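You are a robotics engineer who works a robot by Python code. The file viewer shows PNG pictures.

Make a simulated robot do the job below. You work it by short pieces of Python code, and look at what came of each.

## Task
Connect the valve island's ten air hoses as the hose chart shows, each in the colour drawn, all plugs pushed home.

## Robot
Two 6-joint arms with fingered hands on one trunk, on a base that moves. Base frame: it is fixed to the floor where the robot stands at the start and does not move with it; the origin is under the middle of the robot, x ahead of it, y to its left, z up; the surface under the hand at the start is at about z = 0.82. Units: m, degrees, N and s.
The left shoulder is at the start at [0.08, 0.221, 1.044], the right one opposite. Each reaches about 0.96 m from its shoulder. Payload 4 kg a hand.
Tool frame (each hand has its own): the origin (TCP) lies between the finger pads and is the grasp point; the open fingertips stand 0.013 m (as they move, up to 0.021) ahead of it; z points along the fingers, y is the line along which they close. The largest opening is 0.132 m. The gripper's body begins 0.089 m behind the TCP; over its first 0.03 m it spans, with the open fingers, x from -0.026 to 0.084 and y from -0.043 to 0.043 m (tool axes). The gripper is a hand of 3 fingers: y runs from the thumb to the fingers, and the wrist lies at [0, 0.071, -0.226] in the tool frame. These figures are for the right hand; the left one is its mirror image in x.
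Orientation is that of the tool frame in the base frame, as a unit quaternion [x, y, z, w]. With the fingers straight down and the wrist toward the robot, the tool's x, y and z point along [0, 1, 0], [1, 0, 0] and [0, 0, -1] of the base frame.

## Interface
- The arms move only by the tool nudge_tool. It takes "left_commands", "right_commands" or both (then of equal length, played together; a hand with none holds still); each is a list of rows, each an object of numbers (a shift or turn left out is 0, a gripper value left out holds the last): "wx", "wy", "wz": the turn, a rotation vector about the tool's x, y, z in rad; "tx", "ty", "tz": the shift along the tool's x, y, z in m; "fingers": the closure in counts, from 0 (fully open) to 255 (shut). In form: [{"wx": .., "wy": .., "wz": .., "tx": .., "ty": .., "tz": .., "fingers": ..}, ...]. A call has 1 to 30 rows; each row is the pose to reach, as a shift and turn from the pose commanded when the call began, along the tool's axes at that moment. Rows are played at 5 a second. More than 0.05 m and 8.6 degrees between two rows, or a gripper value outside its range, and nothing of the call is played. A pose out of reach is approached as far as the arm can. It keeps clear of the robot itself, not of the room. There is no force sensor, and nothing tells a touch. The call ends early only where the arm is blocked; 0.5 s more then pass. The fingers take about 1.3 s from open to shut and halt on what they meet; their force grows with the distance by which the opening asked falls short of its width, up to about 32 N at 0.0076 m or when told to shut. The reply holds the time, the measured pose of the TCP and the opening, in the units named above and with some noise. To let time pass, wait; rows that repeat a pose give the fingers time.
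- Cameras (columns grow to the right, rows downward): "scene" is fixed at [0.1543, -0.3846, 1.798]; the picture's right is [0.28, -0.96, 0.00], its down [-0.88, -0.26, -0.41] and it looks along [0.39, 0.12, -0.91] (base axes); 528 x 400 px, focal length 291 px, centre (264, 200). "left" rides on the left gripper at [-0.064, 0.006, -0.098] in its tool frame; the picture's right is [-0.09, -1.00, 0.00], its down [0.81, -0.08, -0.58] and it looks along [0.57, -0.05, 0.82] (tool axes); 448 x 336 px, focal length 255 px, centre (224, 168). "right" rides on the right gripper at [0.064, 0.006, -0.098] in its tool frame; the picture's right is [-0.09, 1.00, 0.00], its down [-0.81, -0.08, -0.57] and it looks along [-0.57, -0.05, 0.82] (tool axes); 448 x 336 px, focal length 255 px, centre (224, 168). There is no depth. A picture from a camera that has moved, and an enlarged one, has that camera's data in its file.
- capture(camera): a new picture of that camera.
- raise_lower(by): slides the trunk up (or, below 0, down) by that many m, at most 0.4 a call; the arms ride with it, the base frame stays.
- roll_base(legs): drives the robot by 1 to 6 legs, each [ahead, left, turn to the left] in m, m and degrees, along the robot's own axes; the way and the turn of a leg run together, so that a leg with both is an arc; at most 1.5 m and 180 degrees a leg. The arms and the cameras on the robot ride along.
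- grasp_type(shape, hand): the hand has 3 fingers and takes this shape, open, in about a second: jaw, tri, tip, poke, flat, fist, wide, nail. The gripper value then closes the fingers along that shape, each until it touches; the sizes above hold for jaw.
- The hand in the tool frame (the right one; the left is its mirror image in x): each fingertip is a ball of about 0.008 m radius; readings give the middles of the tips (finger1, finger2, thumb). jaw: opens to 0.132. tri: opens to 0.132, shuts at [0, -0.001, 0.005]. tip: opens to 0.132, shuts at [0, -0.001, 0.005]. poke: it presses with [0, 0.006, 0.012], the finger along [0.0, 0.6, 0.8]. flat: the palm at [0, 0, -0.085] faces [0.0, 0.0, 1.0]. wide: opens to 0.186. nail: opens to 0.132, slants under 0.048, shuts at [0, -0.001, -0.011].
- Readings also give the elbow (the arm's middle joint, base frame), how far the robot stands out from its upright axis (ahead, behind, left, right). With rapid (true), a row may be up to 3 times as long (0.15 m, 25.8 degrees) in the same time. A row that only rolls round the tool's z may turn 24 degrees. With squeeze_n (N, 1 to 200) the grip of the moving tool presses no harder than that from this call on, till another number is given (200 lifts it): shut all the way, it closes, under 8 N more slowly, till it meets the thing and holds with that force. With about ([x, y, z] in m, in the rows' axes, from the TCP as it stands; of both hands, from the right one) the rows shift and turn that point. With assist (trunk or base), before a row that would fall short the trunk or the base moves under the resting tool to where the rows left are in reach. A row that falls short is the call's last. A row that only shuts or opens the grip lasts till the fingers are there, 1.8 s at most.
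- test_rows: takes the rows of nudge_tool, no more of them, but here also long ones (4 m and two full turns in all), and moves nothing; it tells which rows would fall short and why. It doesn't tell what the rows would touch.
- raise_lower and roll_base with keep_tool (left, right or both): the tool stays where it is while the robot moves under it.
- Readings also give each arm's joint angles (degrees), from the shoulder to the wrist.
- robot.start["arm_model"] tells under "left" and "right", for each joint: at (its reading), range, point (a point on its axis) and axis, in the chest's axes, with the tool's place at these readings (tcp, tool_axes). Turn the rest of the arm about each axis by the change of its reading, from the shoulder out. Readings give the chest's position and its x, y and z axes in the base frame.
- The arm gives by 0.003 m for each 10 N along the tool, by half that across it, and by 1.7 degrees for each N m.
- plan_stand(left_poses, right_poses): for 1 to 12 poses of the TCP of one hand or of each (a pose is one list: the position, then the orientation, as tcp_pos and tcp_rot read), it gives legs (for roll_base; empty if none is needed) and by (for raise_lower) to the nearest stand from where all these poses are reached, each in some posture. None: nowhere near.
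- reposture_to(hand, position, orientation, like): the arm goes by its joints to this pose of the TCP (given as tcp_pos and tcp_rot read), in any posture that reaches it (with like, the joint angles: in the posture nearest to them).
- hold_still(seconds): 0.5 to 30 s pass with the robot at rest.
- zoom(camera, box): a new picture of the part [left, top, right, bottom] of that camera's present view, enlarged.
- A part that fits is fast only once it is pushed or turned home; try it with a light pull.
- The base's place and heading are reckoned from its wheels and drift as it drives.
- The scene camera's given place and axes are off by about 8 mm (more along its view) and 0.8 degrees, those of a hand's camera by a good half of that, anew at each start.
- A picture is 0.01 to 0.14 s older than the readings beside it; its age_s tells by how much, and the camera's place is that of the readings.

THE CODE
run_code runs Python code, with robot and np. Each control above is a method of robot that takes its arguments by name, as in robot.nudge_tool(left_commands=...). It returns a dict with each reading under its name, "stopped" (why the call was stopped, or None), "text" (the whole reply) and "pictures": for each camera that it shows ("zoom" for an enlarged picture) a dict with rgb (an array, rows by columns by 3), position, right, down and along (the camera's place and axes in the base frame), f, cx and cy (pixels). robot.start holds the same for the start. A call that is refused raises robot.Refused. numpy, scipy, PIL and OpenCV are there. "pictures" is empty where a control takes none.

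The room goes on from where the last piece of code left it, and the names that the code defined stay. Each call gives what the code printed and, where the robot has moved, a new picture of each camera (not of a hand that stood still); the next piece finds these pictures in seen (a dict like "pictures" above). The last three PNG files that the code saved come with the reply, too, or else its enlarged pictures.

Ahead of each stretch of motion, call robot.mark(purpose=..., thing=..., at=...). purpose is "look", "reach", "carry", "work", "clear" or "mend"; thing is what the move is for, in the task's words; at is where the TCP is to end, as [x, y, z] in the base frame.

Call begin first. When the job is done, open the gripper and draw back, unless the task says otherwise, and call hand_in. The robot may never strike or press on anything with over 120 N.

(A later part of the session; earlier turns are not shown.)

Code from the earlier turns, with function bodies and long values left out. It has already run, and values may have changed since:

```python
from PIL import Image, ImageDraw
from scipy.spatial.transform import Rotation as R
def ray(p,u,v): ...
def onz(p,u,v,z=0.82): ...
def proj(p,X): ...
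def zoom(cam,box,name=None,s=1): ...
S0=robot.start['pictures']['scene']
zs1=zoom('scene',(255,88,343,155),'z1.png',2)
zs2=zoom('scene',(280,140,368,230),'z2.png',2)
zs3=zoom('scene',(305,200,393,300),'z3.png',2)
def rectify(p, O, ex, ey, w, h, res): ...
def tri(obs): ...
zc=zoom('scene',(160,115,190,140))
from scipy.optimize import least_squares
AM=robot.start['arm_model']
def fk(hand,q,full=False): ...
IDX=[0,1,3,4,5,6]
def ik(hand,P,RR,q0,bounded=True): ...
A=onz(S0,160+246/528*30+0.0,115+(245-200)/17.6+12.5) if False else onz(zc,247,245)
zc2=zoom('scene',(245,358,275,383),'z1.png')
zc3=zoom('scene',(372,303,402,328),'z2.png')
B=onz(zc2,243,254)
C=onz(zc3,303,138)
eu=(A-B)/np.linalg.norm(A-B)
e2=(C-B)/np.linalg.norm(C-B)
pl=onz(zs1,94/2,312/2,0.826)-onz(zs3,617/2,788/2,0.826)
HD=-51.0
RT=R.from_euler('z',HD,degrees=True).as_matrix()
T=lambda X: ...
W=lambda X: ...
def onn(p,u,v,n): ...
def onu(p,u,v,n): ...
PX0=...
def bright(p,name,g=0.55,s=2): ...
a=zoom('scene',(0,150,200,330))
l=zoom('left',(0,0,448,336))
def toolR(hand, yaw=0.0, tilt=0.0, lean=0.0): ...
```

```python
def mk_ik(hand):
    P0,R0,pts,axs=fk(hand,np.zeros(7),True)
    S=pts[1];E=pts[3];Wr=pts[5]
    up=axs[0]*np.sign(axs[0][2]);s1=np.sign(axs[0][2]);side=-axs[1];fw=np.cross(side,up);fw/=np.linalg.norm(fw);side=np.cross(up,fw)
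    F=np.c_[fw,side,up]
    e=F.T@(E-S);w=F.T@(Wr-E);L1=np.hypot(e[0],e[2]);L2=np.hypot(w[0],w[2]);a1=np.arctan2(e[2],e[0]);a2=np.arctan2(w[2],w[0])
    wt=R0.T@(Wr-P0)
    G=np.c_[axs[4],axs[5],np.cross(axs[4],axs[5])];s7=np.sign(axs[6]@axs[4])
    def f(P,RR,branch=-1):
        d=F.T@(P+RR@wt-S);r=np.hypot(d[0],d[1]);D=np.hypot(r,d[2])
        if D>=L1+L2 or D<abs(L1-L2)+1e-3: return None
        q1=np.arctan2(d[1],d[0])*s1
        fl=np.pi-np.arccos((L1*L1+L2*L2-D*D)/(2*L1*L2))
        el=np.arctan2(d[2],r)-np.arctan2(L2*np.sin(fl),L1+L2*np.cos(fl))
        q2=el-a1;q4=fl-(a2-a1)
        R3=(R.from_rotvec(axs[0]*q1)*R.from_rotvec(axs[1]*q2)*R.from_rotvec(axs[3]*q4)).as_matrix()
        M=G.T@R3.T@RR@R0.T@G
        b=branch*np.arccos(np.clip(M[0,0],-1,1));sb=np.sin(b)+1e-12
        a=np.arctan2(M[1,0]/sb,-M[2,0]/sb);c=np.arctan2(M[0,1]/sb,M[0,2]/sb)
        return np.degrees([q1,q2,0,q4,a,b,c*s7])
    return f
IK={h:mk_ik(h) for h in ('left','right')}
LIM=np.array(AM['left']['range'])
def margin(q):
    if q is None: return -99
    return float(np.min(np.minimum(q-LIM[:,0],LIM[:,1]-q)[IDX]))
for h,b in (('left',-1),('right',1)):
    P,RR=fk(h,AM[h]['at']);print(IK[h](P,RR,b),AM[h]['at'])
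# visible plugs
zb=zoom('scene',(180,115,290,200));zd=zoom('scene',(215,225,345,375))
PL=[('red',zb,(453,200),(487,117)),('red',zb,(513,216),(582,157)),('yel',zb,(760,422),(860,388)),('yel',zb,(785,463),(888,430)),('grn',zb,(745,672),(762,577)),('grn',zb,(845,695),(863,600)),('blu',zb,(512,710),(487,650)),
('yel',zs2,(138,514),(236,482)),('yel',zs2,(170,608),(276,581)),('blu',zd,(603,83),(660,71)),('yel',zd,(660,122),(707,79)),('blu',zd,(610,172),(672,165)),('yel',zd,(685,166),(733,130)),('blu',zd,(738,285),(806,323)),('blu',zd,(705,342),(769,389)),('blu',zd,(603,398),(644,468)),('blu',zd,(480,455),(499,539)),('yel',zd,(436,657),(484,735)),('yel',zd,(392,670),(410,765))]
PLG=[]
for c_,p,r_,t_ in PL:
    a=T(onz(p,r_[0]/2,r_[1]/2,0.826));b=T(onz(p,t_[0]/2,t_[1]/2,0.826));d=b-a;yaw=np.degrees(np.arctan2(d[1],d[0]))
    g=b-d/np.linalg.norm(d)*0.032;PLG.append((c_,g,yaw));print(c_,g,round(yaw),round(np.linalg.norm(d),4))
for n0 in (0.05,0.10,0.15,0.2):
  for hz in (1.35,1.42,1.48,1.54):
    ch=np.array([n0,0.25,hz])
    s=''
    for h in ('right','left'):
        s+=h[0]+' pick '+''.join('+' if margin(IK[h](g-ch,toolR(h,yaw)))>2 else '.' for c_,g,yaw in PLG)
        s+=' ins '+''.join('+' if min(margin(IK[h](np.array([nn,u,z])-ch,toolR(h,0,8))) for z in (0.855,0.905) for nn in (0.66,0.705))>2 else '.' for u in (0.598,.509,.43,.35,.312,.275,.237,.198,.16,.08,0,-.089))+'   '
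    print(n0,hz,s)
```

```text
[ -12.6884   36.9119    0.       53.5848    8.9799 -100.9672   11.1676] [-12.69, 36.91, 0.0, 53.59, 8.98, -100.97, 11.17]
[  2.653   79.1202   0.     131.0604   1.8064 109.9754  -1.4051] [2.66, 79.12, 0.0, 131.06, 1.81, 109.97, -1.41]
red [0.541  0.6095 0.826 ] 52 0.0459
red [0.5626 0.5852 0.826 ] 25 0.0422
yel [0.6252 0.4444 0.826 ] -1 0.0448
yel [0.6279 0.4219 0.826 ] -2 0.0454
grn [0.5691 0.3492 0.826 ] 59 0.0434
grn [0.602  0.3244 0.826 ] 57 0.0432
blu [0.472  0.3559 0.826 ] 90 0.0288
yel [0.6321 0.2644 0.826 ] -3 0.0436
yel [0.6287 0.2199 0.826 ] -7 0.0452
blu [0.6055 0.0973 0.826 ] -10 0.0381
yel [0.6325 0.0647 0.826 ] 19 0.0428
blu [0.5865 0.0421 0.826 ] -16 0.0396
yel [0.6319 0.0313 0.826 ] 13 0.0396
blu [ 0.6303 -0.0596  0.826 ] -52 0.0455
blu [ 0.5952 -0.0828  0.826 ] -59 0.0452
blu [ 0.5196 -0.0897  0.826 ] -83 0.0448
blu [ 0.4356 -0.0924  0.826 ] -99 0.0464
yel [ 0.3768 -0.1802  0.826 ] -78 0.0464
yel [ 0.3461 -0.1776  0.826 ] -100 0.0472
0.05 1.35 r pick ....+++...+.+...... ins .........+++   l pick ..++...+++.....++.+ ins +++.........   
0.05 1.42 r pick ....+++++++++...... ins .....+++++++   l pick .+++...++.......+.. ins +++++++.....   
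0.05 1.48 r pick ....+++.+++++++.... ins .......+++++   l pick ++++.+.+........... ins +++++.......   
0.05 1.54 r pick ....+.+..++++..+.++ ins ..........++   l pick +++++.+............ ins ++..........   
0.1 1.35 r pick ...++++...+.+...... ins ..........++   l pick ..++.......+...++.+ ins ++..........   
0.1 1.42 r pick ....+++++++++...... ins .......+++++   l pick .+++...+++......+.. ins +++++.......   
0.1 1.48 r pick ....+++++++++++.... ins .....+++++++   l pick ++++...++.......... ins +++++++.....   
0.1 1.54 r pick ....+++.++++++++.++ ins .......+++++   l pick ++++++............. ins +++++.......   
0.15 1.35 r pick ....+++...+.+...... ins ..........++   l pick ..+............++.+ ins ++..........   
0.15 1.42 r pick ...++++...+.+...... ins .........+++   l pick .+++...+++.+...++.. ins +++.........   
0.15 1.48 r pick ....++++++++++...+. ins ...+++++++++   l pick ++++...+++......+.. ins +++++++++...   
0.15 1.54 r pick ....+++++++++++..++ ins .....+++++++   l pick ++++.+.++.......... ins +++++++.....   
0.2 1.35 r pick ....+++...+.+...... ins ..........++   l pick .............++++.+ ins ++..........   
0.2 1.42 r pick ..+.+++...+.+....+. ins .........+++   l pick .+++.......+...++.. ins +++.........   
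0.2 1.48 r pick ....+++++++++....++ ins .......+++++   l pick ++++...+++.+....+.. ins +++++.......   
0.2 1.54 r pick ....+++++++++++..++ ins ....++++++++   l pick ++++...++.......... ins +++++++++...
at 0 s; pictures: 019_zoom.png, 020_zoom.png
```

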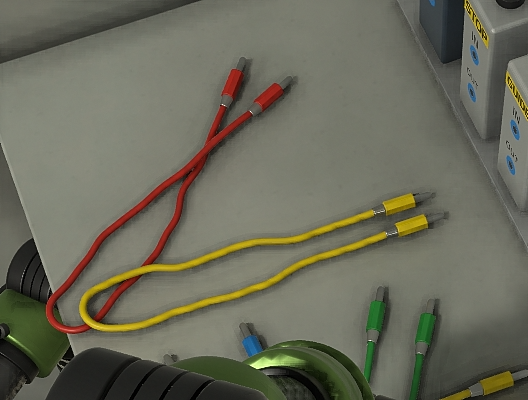

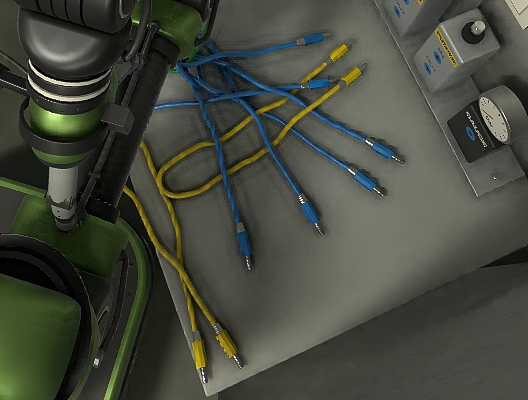

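```python
from scipy.spatial.transform import Slerp
from scipy.interpolate import PchipInterpolator
ST={'last':dict(robot.start)}
def meas(hand,r=None):
    r=r or ST['last']
    return T(np.array(r[hand+'_tcp_pos'])),RT.T@R.from_quat(r[hand+'_tcp_rot']).as_matrix()
def chest(r=None):
    r=r or ST['last']
    return T(np.array(r['chest position'])),RT.T@np.array(r['chest axes']).T
CMD={h:meas(h) for h in ('left','right')}
FING={'left':0,'right':0}
def upd(r,sync=()):
    ST['last']={**ST['last'],**{k:v for k,v in r.items() if k!='pictures'}}
    for h in sync: CMD[h]=meas(h)
    if r.get('stopped'): print('STOPPED:',r['stopped'])
    return r
def qof(hand,P,RR,dz=0):
    c,Rc=chest();return IK[hand](Rc.T@(np.array(P)-c-[0,0,dz]),Rc.T@RR)
def path(hand,wps,v=0.035,w=6.5,nmin=2,start=None):
    """smooth path through waypoints [(P,R,fingers or None)], eased at both ends"""
    P0,R0=start or CMD[hand]
    Ps=[np.array(P0)]+[np.array(a[0],float) for a in wps];Rs=[R0]+[a[1] for a in wps]
    Fs=[FING[hand]]
    for a in wps: Fs.append(Fs[-1] if len(a)<3 or a[2] is None else a[2])
    vs=[(a[3] if len(a)>3 else v) for a in wps]
    s=[0]
    for i in range(1,len(Ps)):
        s.append(s[-1]+max(np.linalg.norm(Ps[i]-Ps[i-1])/vs[i-1],np.degrees(R.from_matrix(Rs[i]@Rs[i-1].T).magnitude())/w,abs(Fs[i]-Fs[i-1])/35,0.3))
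    s=np.array(s);fp=PchipInterpolator(s,np.array(Ps));sl=Slerp(s,R.from_matrix(np.array(Rs)))
    N=max(nmin,int(np.ceil(s[-1]+1.5)))
    while True:
        sp=np.minimum(1,np.minimum(np.arange(N)+1,N-np.arange(N))/2.5);t=np.minimum(np.cumsum(sp)/sp.sum()*s[-1],s[-1])
        out=[(fp(x),sl(x).as_matrix(),float(np.interp(x,s,Fs))) for x in t]
        pr=[(P0,R0)]+out
        if all(np.linalg.norm(pr[i+1][0]-pr[i][0])<0.048 and np.degrees(R.from_matrix(pr[i+1][1]@pr[i][1].T).magnitude())<8.3 for i in range(N)): return out
        N+=1
def torows(hand,poses):
    P0,R0=CMD[hand];rows=[]
    for P,RR,f in poses:
        t=R0.T@(P-P0);w=R.from_matrix(R0.T@RR).as_rotvec()
        rows.append(dict(tx=float(t[0]),ty=float(t[1]),tz=float(t[2]),wx=float(w[0]),wy=float(w[1]),wz=float(w[2]),fingers=float(round(f,1))))
    return rows
def check(hand,poses,verbose=False):
    qs=[qof(hand,P,RR) for P,RR,f in poses];m=[margin(q) for q in qs]
    if verbose:
        for (P,RR,f),q in zip(poses,qs): print(P,'wrist',P+RR@[0,.0707,-.2256],None if q is None else q.round(0),round(f))
    return min(m)
def play(left=None,right=None,force=False,**kw):
    d={h:list(p) for h,p in (('left',left),('right',right)) if p is not None}
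    n=max(len(p) for p in d.values())
    for h in d:
        m=check(h,d[h])
        if m<0.5 and not force: check(h,d[h],True);raise Exception('out of reach '+h)
        d[h]+= [d[h][-1]]*(n-len(d[h]))
    k=int(np.ceil(n/30));step=int(np.ceil(n/k))
    for i in range(0,n,step):
        r=robot.nudge_tool(**{h+'_commands':torows(h,d[h][i:i+step]) for h in d},**kw)
        upd(r)
        for h in d:
            e=d[h][i:i+step][-1];CMD[h]=(e[0],e[1]);FING[h]=e[2]
        if r.get('stopped'):
            print(r['text']);upd(r,list(d));break
    for h in d:
        P,RR=meas(h);print(h,'at',P,'err mm',(P-CMD[h][0])*1e3,'deg',np.degrees(R.from_matrix(RR@CMD[h][1].T).as_rotvec()).round(2),'open',r[h+'_gripper_width'])
    ST['pics']=r.get('pictures',{})
    return r
def mark(purpose,thing,P): robot.mark(purpose=purpose,thing=thing,at=[float(x) for x in W(P)])
P0,R0=CMD['left'];Wr=np.array([0,.0707,-.2256])
R1=toolR('left',12,10);sl=Slerp([0,1],R.from_matrix([R0,R1]))
wps=[]
for t,wp in ((0.25,(0.28,0.53,0.725)),(0.6,(0.20,0.47,0.74)),(1,(0.15,0.42,0.79))):
    Rr=sl(t).as_matrix();wps.append((np.array(wp)-Rr@Wr,Rr))
pl=path('left',wps);print(check('left',pl,True),len(pl))
print(robot.test_rows(left_commands=torows('left',pl))['text'])
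```

```text
[0.3912 0.585  0.4976] wrist [0.3441 0.5703 0.7289] [ -13.   36.    0.   55.    8. -102.    9.] 0
[0.3761 0.5789 0.4956] wrist [0.3322 0.5635 0.7275] [ -12.   33.    0.   59.    5. -104.    4.] 0
[0.3578 0.5715 0.4937] wrist [0.3179 0.5549 0.7262] [ -12.   30.    0.   65.    2. -107.   -3.] 0
[0.3402 0.5644 0.4924] wrist [0.3041 0.5462 0.7254] [ -12.   27.    0.   69.   -1. -109.   -9.] 0
[0.3235 0.5579 0.4917] wrist [0.2911 0.5376 0.725 ] [ -12.   24.    0.   73.   -5. -110.  -16.] 0
[0.3079 0.5518 0.4915] wrist [0.2788 0.5292 0.725 ] [ -12.   22.    0.   77.   -8. -111.  -23.] 0
[0.2924 0.546  0.4921] wrist [0.2665 0.5206 0.7257] [ -12.   19.    0.   81.  -12. -111.  -30.] 0
[0.2769 0.5403 0.4935] wrist [0.2538 0.5119 0.7271] [ -11.   17.    0.   85.  -15. -111.  -37.] 0
[0.2617 0.5349 0.4957] wrist [0.2411 0.5032 0.7291] [ -11.   14.    0.   88.  -18. -111.  -44.] 0
[0.2475 0.5298 0.4984] wrist [0.229  0.4945 0.7315] [ -11.   12.    0.   92.  -21. -110.  -51.] 0
[0.2346 0.5251 0.5016] wrist [0.2179 0.486  0.7342] [ -11.   10.    0.   95.  -24. -109.  -58.] 0
[0.2236 0.5208 0.5051] wrist [0.2081 0.4779 0.737 ] [ -11.    8.    0.   98.  -26. -107.  -64.] 0
[0.2148 0.5172 0.5086] wrist [0.2003 0.4703 0.7399] [ -11.    7.    0.  100.  -28. -105.  -71.] 0
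[0.2075 0.514  0.5127] wrist [0.1934 0.463  0.7432] [ -11.    5.    0.  103.  -30. -103.  -77.] 0
[0.2005 0.5109 0.5179] wrist [0.1864 0.4559 0.7474] [ -12.    4.    0.  105.  -31. -101.  -83.] 0
[0.1938 0.508  0.5241] wrist [0.1793 0.4489 0.7525] [-12.   3.   0. 107. -32. -99. -89.] 0
[0.1878 0.5053 0.5311] wrist [0.1724 0.4423 0.7584] [-12.   1.   0. 110. -32. -97. -95.] 0
[0.1827 0.5028 0.5388] wrist [0.1659 0.4361 0.765 ] [ -12.    0.    0.  112.  -33.  -95. -101.] 0
[0.1784 0.5007 0.5473] wrist [0.16   0.4304 0.7723] [ -12.   -1.    0.  114.  -32.  -93. -107.] 0
[0.1754 0.4989 0.5564] wrist [0.1548 0.4253 0.7801] [ -12.   -1.    0.  116.  -32.  -91. -113.] 0
[0.174  0.4978 0.5639] wrist [0.1514 0.4216 0.7866] [ -12.   -2.    0.  118.  -31.  -89. -118.] 0
[0.1736 0.4973 0.5678] wrist [0.15 0.42 0.79] [ -12.   -2.    0.  119.  -31.  -89. -120.] 0
3.7372868133010115 22
every row is in reach
left fingertips at the last pose, as now bent (base frame): [[0.439, 0.128, 0.561], [0.458, 0.113, 0.565], [0.542, 0.236, 0.564]]
at 0 s; pictures: scene
```

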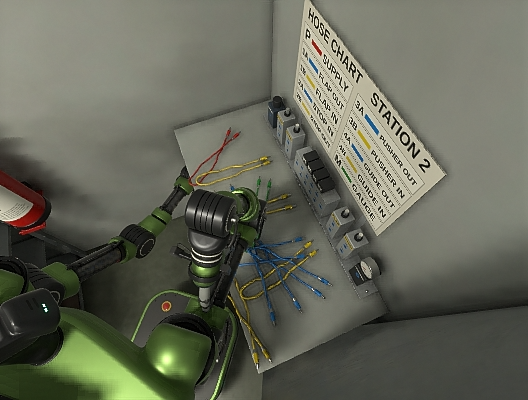

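```python
mark('clear','left hand out from under the table',pl[-1][0])
r=play(left=pl);print(r['text'])
```

```text
left at [0.1726 0.4974 0.5668] err mm [-1.0116  0.1281 -1.0274] deg [ 0.11  0.09 -0.15] open 0.1318
clock: 5.2
left_tcp_pos: [0.4952, 0.1789, 0.5668]
left_tcp_rot: [0.939, -0.334, 0.082, 0.028]
left_gripper_width: 0.1318
left_shape: jaw
left_fingertips: [[-0.0118, 0.0733, 0.0052], [0.0123, 0.0734, 0.0053], [0.0001, -0.0748, 0.0041]]
left_joint angles: [-12.1, -2.0, 0.0, 119.3, -30.9, -88.9, -120.8]
left_elbow: [0.1014, 0.2155, 0.6653]
right_tcp_pos: [0.2496, -0.2314, 1.0977]
right_tcp_rot: [0.707, 0.707, 0.0, 0.0]
right_gripper_width: 0.1319
right_shape: jaw
right_fingertips: [[0.0115, 0.074, 0.0048], [-0.013, 0.0736, 0.0054], [0.0001, -0.075, 0.0039]]
right_joint angles: [2.6, 79.0, 0.0, 130.9, 1.7, 110.1, -1.4]
right_elbow: [0.4527, -0.236, 1.0093]
left joints allow a turn about the tool's z of: [50.0, -40.0]
trunk travel left (down, up): [-0.296, 0.544]
robot x, y, heading: [0.0032, -0.003, -0.0]
stands out: [0.558, 0.29, 0.306, 0.296]
chest position: [0.0032, -0.0007, 1.0436]
chest axes: [[1.0, 0.0, -0.0023], [0.0, 1.0, 0.0002], [0.0023, -0.0002, 1.0]]
at 5 s; pictures: scene, left
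```

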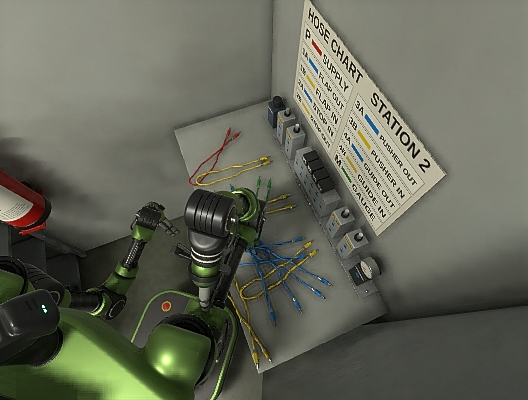

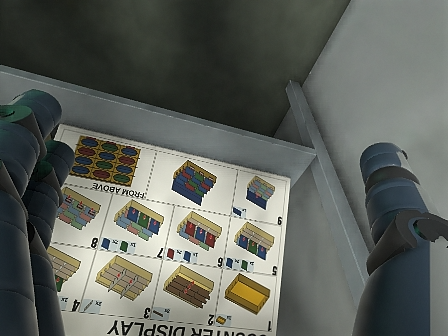

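```python
l0=robot.start['pictures']['left'];l1=seen['left']
for a,b in [((213.5,122.5),(291,178)),((227,170),(315,152))]:
    X,e=tri([(l0,*a),(l1,*b)]);print(T(X),e)
print('foot',T(onz(l1,290,83,0)),T(onz(l1,275,135,0)),T(onz(l1,350,0,0)), T(onz(l1,0,60,0)))
mark('reach','air hoses: trunk up to working height',CMD['right'][0]+[0,0,0.4])
r=upd(robot.raise_lower(by=0.4),('left','right'));print(r['text'])
```

```text
[0.4224 0.7156 0.2948] [0.00034134570239220755, 0.00034134570239224116]
[0.3523 0.7344 0.2864] [0.0030616772627995647, 0.003061677262799782]
foot [0.3542 0.7336 0.    ] [0.527  0.7704 0.    ] [0.1431 0.7679 0.    ] [ 0.5213 -0.0046  0.    ]
clock: 10.5
left_tcp_pos: [0.4945, 0.1788, 0.9659]
left_tcp_rot: [0.939, -0.334, 0.082, 0.028]
left_gripper_width: 0.1318
left_shape: jaw
left_fingertips: [[-0.0118, 0.0733, 0.0052], [0.0123, 0.0734, 0.0053], [0.0001, -0.0748, 0.0041]]
left_joint angles: [-12.2, -2.2, 0.0, 119.5, -31.0, -88.9, -120.7]
left_elbow: [0.1047, 0.217, 1.0677]
right_tcp_pos: [0.2497, -0.2333, 1.4963]
right_tcp_rot: [0.707, 0.707, 0.0, 0.0]
right_gripper_width: 0.1319
right_shape: jaw
right_fingertips: [[0.0115, 0.074, 0.0048], [-0.013, 0.0736, 0.0054], [0.0001, -0.075, 0.0039]]
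right_joint angles: [2.8, 78.9, 0.0, 131.1, 1.9, 110.1, -1.5]
right_elbow: [0.4566, -0.2362, 1.4075]
trunk travel left (down, up): [-0.696, 0.144]
robot x, y, heading: [0.0032, -0.003, -0.0]
stands out: [0.557, 0.29, 0.306, 0.296]
chest position: [0.002, -0.0012, 1.4427]
chest axes: [[1.0, 0.0, -0.0022], [0.0, 1.0, 0.0002], [0.0022, -0.0002, 1.0]]
at 10 s; pictures: scene, right, left
```

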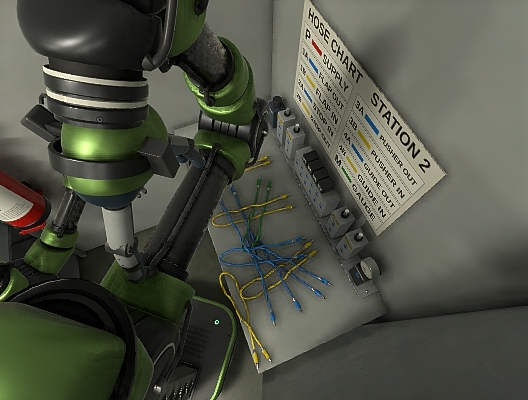

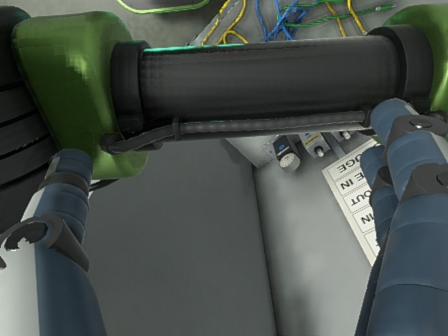

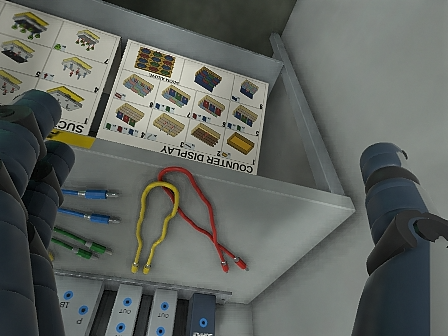

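```python
def topview(p,n1=0.76,n0=0.28,u1=0.75,u0=-0.25,res=0.001,z=0.824):
    return rectify(p,W([n1,u1,z]),W([0,-1,0]),W([-1,0,0]),u1-u0,n1-n0,res)
ze=zoom('scene',(195,165,315,305),'z1.png',2)
zf=zoom('scene',(140,270,260,400));bright(zf,'z2.png')
lz=zoom('left',(40,150,270,336),'z3.png',2)
for h in (0.2,0.25,0.3,0.35):
    print(h,[onz(S0,u,v,h)[:2] for u,v in [(165,292),(138,320),(133,335),(190,296),(215,302),(236,325),(232,355),(222,385)]])
```

```text
0.2 [array([0.1822, 0.1679]), array([0.0178, 0.2425]), array([-0.052,  0.235]), array([0.2009, 0.0338]), array([ 0.2102, -0.1023]), array([ 0.137 , -0.2423]), array([ 0.0045, -0.2668]), array([-0.1264, -0.2625])]
0.25 [array([0.1814, 0.1506]), array([0.0221, 0.2228]), array([-0.0456,  0.2156]), array([0.1995, 0.0207]), array([ 0.2084, -0.1111]), array([ 0.1375, -0.2468]), array([ 0.0092, -0.2705]), array([-0.1176, -0.2663])]
0.3 [array([0.1805, 0.1333]), array([0.0264, 0.2032]), array([-0.0391,  0.1962]), array([0.198 , 0.0076]), array([ 0.2067, -0.12  ]), array([ 0.1381, -0.2513]), array([ 0.0139, -0.2741]), array([-0.1088, -0.2701])]
0.35 [array([0.1796, 0.116 ]), array([0.0306, 0.1836]), array([-0.0327,  0.1768]), array([ 0.1966, -0.0055]), array([ 0.2049, -0.1288]), array([ 0.1386, -0.2557]), array([ 0.0186, -0.2778]), array([-0.1  , -0.274])]
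at 10 s; pictures: z1.png, z2.png, z3.png
```

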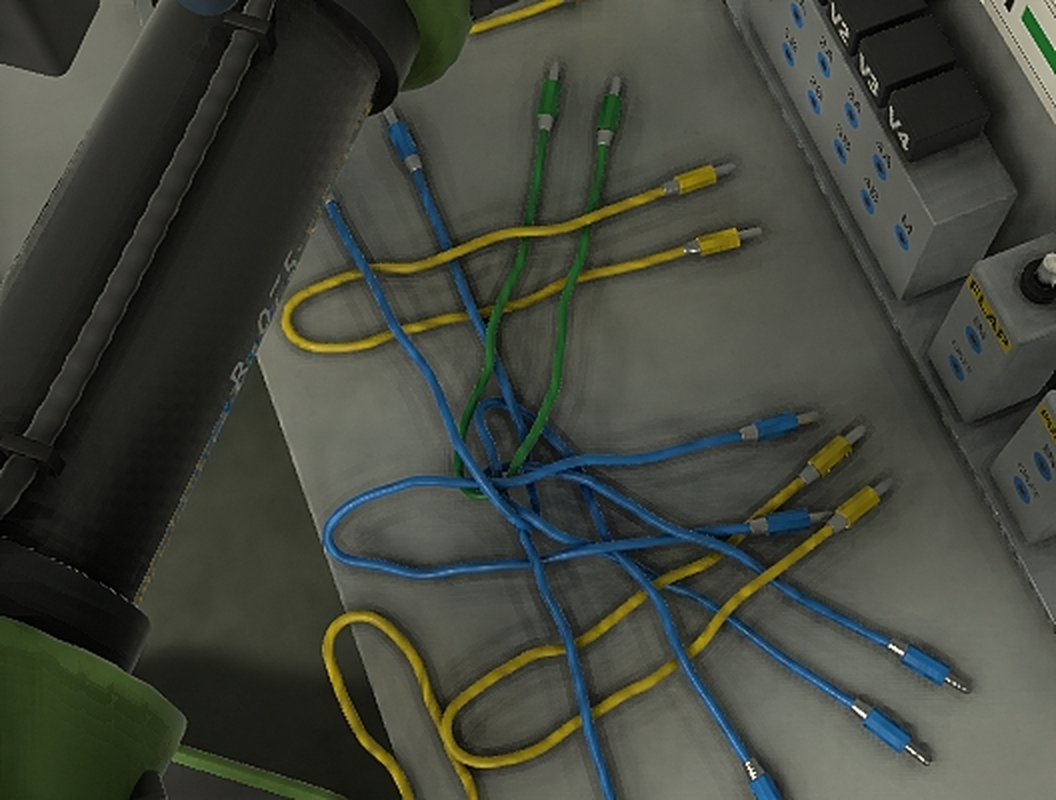

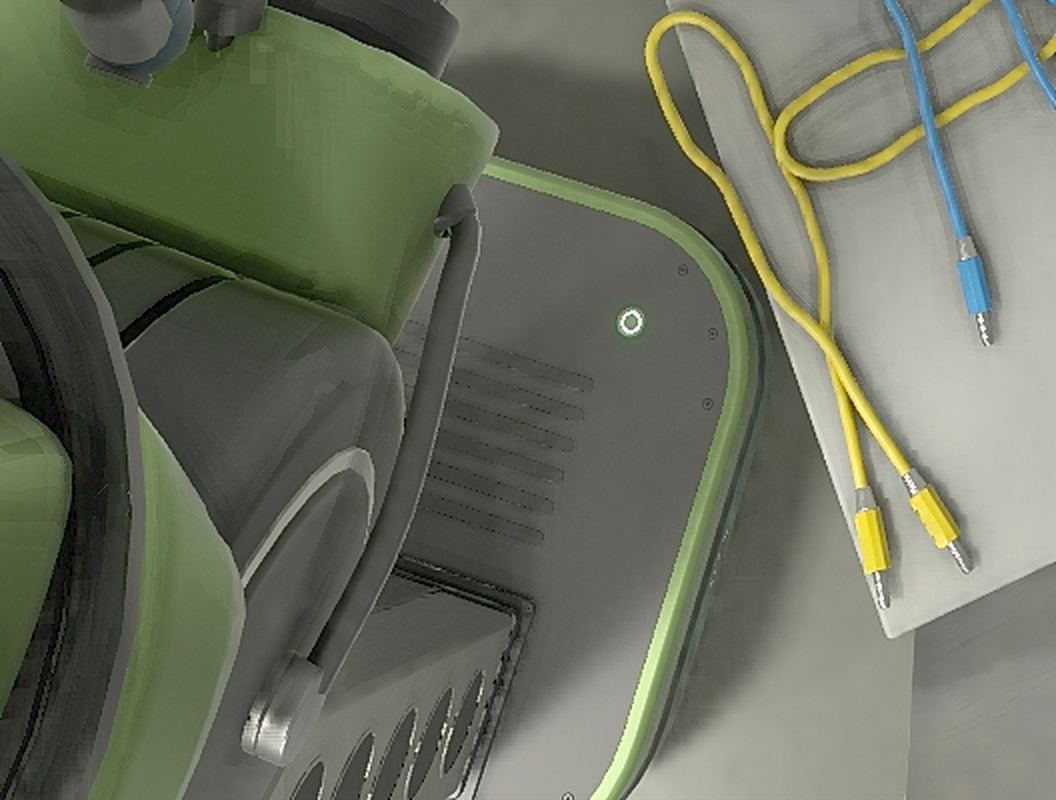

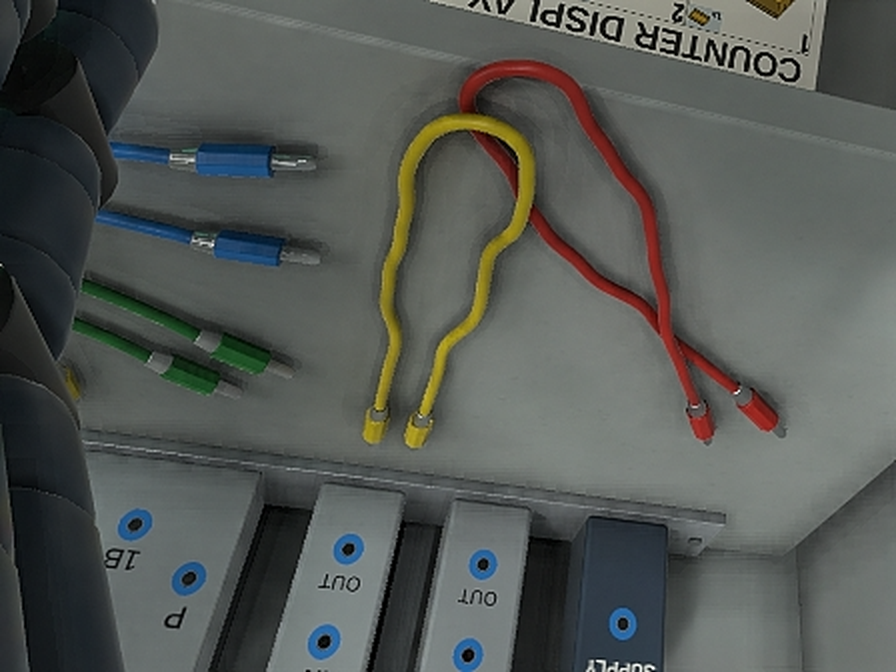

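```python
zg=zoom('scene',(235,222,285,272),'z1.png',2)
zh=zoom('scene',(205,175,345,375))
Image.fromarray(topview(zh,u1=0.45,res=0.0006)).save('z2.png')
lz2=zoom('left',(55,180,130,236),'z3.png',2)
```

```text
at 10 s; pictures: z1.png, z2.png, z3.png
```

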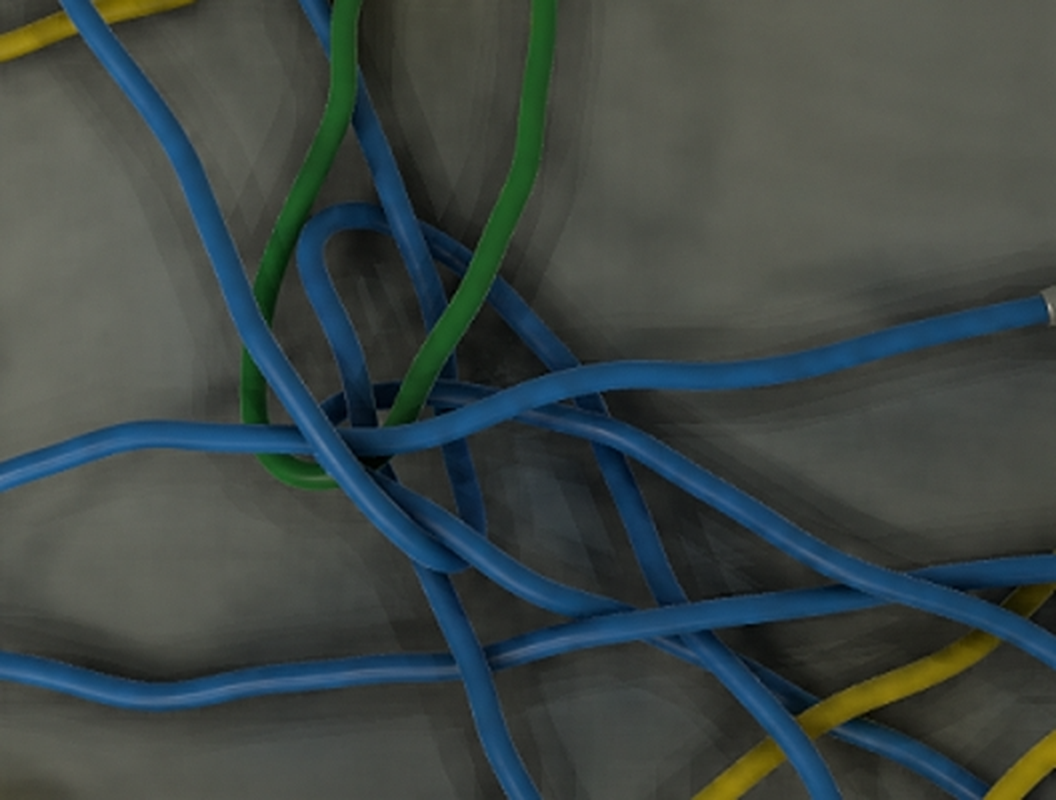

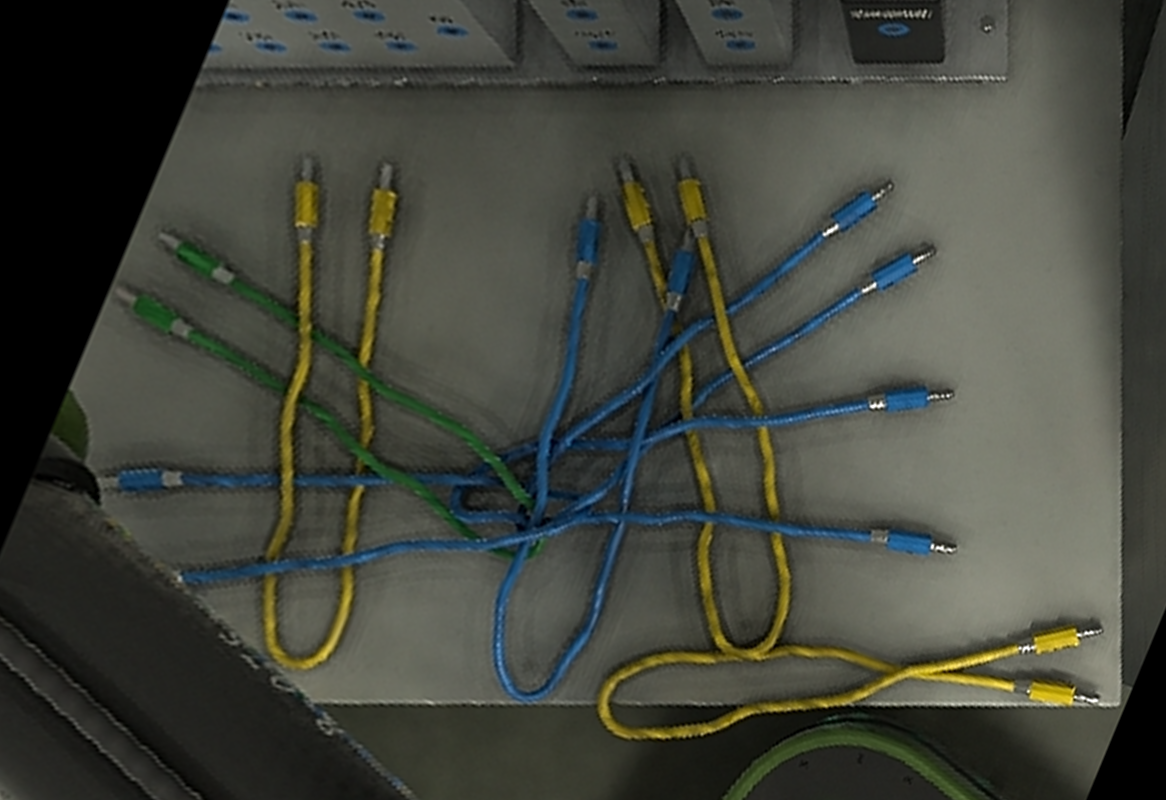

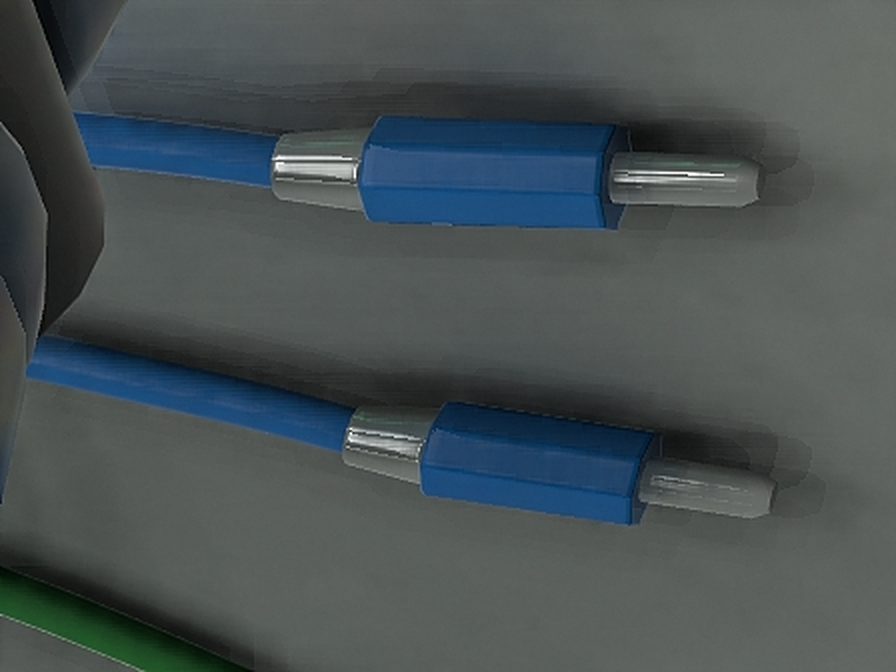

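```python
Pb=np.array([0.41,-0.19,1.0]);Rb=toolR('right',0,12)
q=qof('right',T(Pb),RT.T@Rb);print(q)
mark('reach','air hoses: right hand to working posture',T(Pb))
try:
    r=upd(robot.reposture_to(hand='right',position=Pb.tolist(),orientation=R.from_matrix(Rb).as_quat().tolist(),like=q.tolist()),('right',));print(r['text'])
except robot.Refused as e: print('refused',e)
```

```text
[ -19.8061   -6.6062    0.      129.5728  -48.0572 -117.7453  -91.2478]
refused it found no way there; nothing moved
at 10 s; pictures: scene
```

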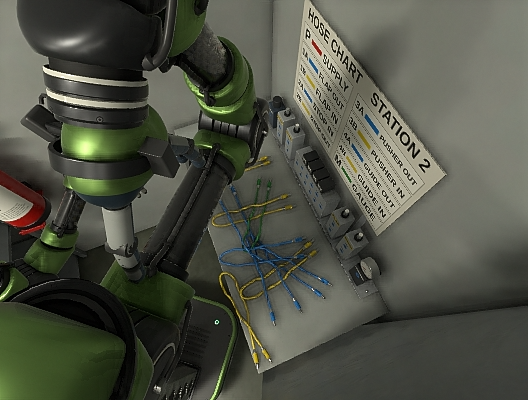

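```python
q0=np.array(ST['last']['right_joint angles']);c0=np.array(ST['last']['chest position'])
def dev(q0,q1):
    Ps=np.array([fk('right',q0+(q1-q0)*t)[0] for t in np.linspace(0,1,21)])+c0
    a,b=Ps[0],Ps[-1];d=b-a;t=np.clip((Ps-a)@d/(d@d),0,1);return np.linalg.norm(Ps-a-t[:,None]*d,axis=1).max(),Ps
for Pb,tl,ln in [((0.45,-0.2,0.98),25,0),((0.45,-0.25,1.0),30,0),((0.5,-0.25,1.0),20,0),((0.42,-0.3,0.98),15,0),((0.5,-0.25,1.1),50,0),((0.55,-0.25,1.3),80,0)]:
    Rb=toolR('right',0,tl,ln);q=qof('right',T(Pb),RT.T@Rb);print(Pb,tl,q.round(0),margin(q),dev(q0,q)[0])
print(dev(q0,qof('right',T([0.45,-0.25,1.0]),RT.T@toolR('right',0,30)))[1])
```

```text
(0.45, -0.2, 0.98) 25 [ -19.  -11.    0.  127.  -47. -102.  -79.] 12.608966890536678 0.38776094075376505
(0.45, -0.25, 1.0) 30 [ -9. -15.   0. 132. -44. -94. -82.] 14.686941027932363 0.35590719154021294
(0.5, -0.25, 1.0) 20 [  -7.   -1.    0.  122.  -43. -103.  -93.] 12.46749000856154 0.40319935893352354
(0.42, -0.3, 0.98) 15 [   2.  -11.    0.  130.  -40.  -99. -100.] 15.53139070586333 0.3781212294016442
(0.5, -0.25, 1.1) 50 [-10. -12.   0. 140. -47. -86. -76.] 7.44962758378756 0.3150871533130775
(0.55, -0.25, 1.3) 80 [-10.   0.   0. 148. -51. -77. -72.] -0.8558004418601115 0.2808694751251464
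[[ 0.2448 -0.2331  1.4983]
 [ 0.2117 -0.2164  1.5036]
 [ 0.1856 -0.199   1.5213]
 [ 0.1701 -0.1816  1.5489]
 [ 0.1677 -0.1648  1.5829]
 [ 0.1799 -0.1494  1.619 ]
 [ 0.2071 -0.1358  1.6527]
 [ 0.2482 -0.1247  1.6794]
 [ 0.3008 -0.1163  1.6953]
 [ 0.3616 -0.1112  1.6969]
 [ 0.4262 -0.1095  1.682 ]
 [ 0.49   -0.1114  1.6498]
 [ 0.5479 -0.1171  1.6008]
 [ 0.5954 -0.1264  1.5367]
 [ 0.6286 -0.1391  1.4607]
 [ 0.6445 -0.1549  1.3767]
 [ 0.6415 -0.173   1.2895]
 [ 0.619  -0.1926  1.2039]
 [ 0.5781 -0.2128  1.1247]
 [ 0.521  -0.2324  1.056 ]
 [ 0.451  -0.2501  1.0011]]
at 10 s; pictures: none, as the robot has not moved
```

```python
Pb=np.array([0.43,-0.24,1.0]);Rb=toolR('right',0,22)
q=qof('right',T(Pb),RT.T@Rb);print(q)
mark('reach','air hoses: right hand to working posture',T(Pb))
try:
    r=upd(robot.reposture_to(hand='right',position=Pb.tolist(),orientation=R.from_matrix(Rb).as_quat().tolist(),like=q.tolist()),('right',));print(r['text'])
except robot.Refused as e: print('refused',e)
```

```text
[ -11.1145  -12.2391    0.      132.6552  -44.7278 -102.9733  -88.3006]
clock: 18.4
left_tcp_pos: [0.4954, 0.1784, 0.9685]
left_tcp_rot: [0.939, -0.334, 0.082, 0.028]
left_gripper_width: 0.1318
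left_shape: jaw
left_fingertips: [[-0.0118, 0.0733, 0.0052], [0.0123, 0.0734, 0.0053], [0.0001, -0.0748, 0.0041]]
left_joint angles: [-12.0, -2.0, 0.0, 119.3, -30.9, -88.9, -120.9]
left_elbow: [0.1062, 0.2167, 1.0658]
right_tcp_pos: [0.4294, -0.2401, 0.9998]
right_tcp_rot: [-0.001, 0.982, 0.0, 0.191]
right_gripper_width: 0.1319
right_shape: jaw
right_fingertips: [[0.0115, 0.074, 0.0048], [-0.013, 0.0736, 0.0054], [0.0001, -0.075, 0.0039]]
right_joint angles: [-11.2, -12.7, 0.0, 133.1, -44.8, -102.8, -88.3]
right_elbow: [0.0377, -0.2296, 1.0709]
trunk travel left (down, up): [-0.696, 0.144]
robot x, y, heading: [0.0032, -0.003, -0.0]
stands out: [0.558, 0.29, 0.306, 0.326]
chest position: [0.0026, -0.0005, 1.443]
chest axes: [[1.0, 0.0, -0.0014], [0.0, 1.0, 0.0001], [0.0014, -0.0001, 1.0]]
at 18 s; pictures: scene, right
```

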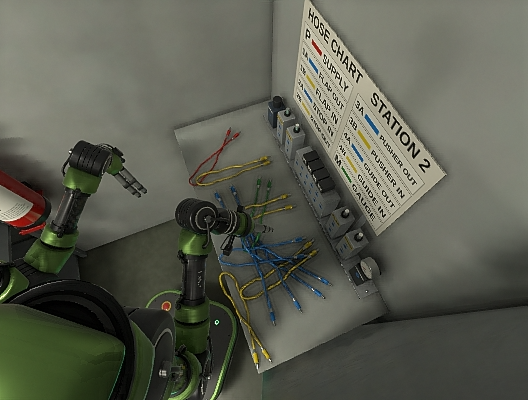

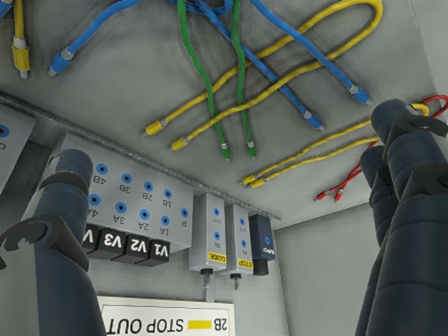

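```python
goal=W([0.085,0.25,0])[:2]-np.array([0.0032,-0.003]);th=np.radians(-51)
V=np.array([[np.sin(th),-(1-np.cos(th))],[1-np.cos(th),np.sin(th)]])/th
leg=np.linalg.solve(V,goal);print(goal,leg)
mark('reach','valve island: stand before it',[0.085+0.43,0.01,1.0])
r=upd(robot.roll_base(legs=[[float(leg[0]),float(leg[1]),-51.0]]),('left','right'));print(r['text']);print(chest(),meas('left'),meas('right'))
```

```text
[0.2446 0.0943] [0.1863 0.1968]
clock: 21.3
left_tcp_pos: [0.6943, -0.1784, 0.967]
left_tcp_rot: [-0.702, 0.707, -0.062, -0.061]
left_gripper_width: 0.1318
left_shape: jaw
left_fingertips: [[-0.0118, 0.0733, 0.0052], [0.0123, 0.0734, 0.0053], [0.0001, -0.0748, 0.0041]]
left_joint angles: [-12.0, -2.0, 0.0, 119.4, -30.9, -89.0, -120.9]
left_elbow: [0.4785, 0.1495, 1.0652]
right_tcp_pos: [0.3256, -0.3903, 1.0001]
right_tcp_rot: [0.424, 0.885, -0.083, 0.171]
right_gripper_width: 0.1319
right_shape: jaw
right_fingertips: [[0.0115, 0.074, 0.0048], [-0.013, 0.0736, 0.0054], [0.0001, -0.075, 0.0039]]
right_joint angles: [-11.1, -12.7, 0.0, 133.2, -44.8, -102.8, -88.4]
right_elbow: [0.0884, -0.0729, 1.0695]
trunk travel left (down, up): [-0.696, 0.144]
robot x, y, heading: [0.2494, 0.0964, -51.4]
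stands out: [0.557, 0.29, 0.305, 0.327]
chest position: [0.2482, 0.0944, 1.4429]
chest axes: [[0.6241, -0.7814, -0.0007], [0.7814, 0.6241, 0.0006], [0.0, -0.0009, 1.0]]
(array([0.0828, 0.2523, 1.4429]), array([[ 1.    ,  0.0067,  0.0007],
       [-0.0067,  1.    , -0.0006],
       [-0.0007,  0.0006,  1.    ]])) (array([0.5756, 0.4273, 0.967 ]), array([[ 0.7609, -0.6347,  0.1352],
       [-0.6254, -0.7728, -0.1084],
       [ 0.1733, -0.002 , -0.9849]])) (array([0.5082, 0.0074, 1.0001]), array([[-0.9277,  0.0038,  0.3734],
       [ 0.0028,  1.    , -0.0032],
       [-0.3734, -0.0019, -0.9277]]))
at 21 s; pictures: scene, right, left
```

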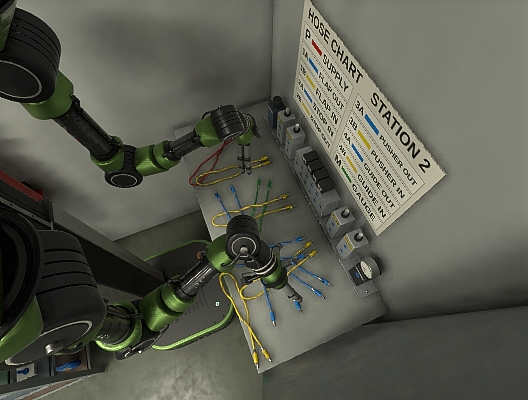

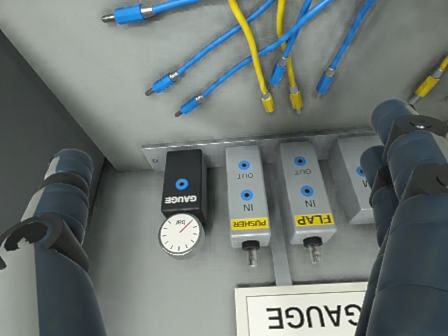

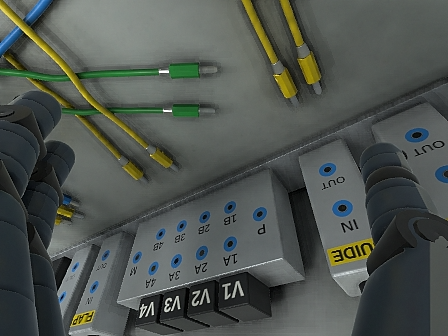

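```python
import time
t0=time.time()
for i in range(5):
    r=robot.capture(camera='left');p=r['pictures']['left']
    print(list(r.keys()) if i==0 else '',p['position'],p['along'],p['right'],p['f'],p['cx'],p['cy'],p.get('age_s'))
print(r['text'],time.time()-t0)
r=robot.zoom(camera='left',box=[190,190,264,246]);print({k:v for k,v in r['pictures']['zoom'].items() if k!='rgb'})
Image.fromarray(r['pictures']['zoom']['rgb']).resize((896,672),Image.LANCZOS).save('z1.png')
zoom('right',(150,140,330,275),'z2.png',2);
```

```text
['stopped', 'text', 'taken', 'pictures'] [ 0.6895 -0.0978  1.054 ] [ 0.0486 -0.7043 -0.7084] [ 0.9964  0.0832 -0.0144] 255.1 224.0 168.0 0.025
 [ 0.6895 -0.0978  1.054 ] [ 0.0486 -0.7043 -0.7084] [ 0.9964  0.0832 -0.0144] 255.1 224.0 168.0 0.025
 [ 0.6895 -0.0978  1.054 ] [ 0.0486 -0.7043 -0.7084] [ 0.9964  0.0832 -0.0144] 255.1 224.0 168.0 0.025
 [ 0.6895 -0.0978  1.054 ] [ 0.0486 -0.7043 -0.7084] [ 0.9964  0.0832 -0.0144] 255.1 224.0 168.0 0.025
 [ 0.6895 -0.0978  1.054 ] [ 0.0486 -0.7043 -0.7084] [ 0.9964  0.0832 -0.0144] 255.1 224.0 168.0 0.025
taken 1.5623078346252441
{'position': array([ 0.6895, -0.0978,  1.054 ]), 'right': array([ 0.9964,  0.0832, -0.0144]), 'down': array([ 0.069 , -0.7051,  0.7057]), 'along': array([ 0.0486, -0.7043, -0.7084]), 'f': 1530.9, 'cx': 206.0, 'cy': -132.0, 'age_s': 0.025}
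at 21 s; pictures: z1.png, z2.png
```

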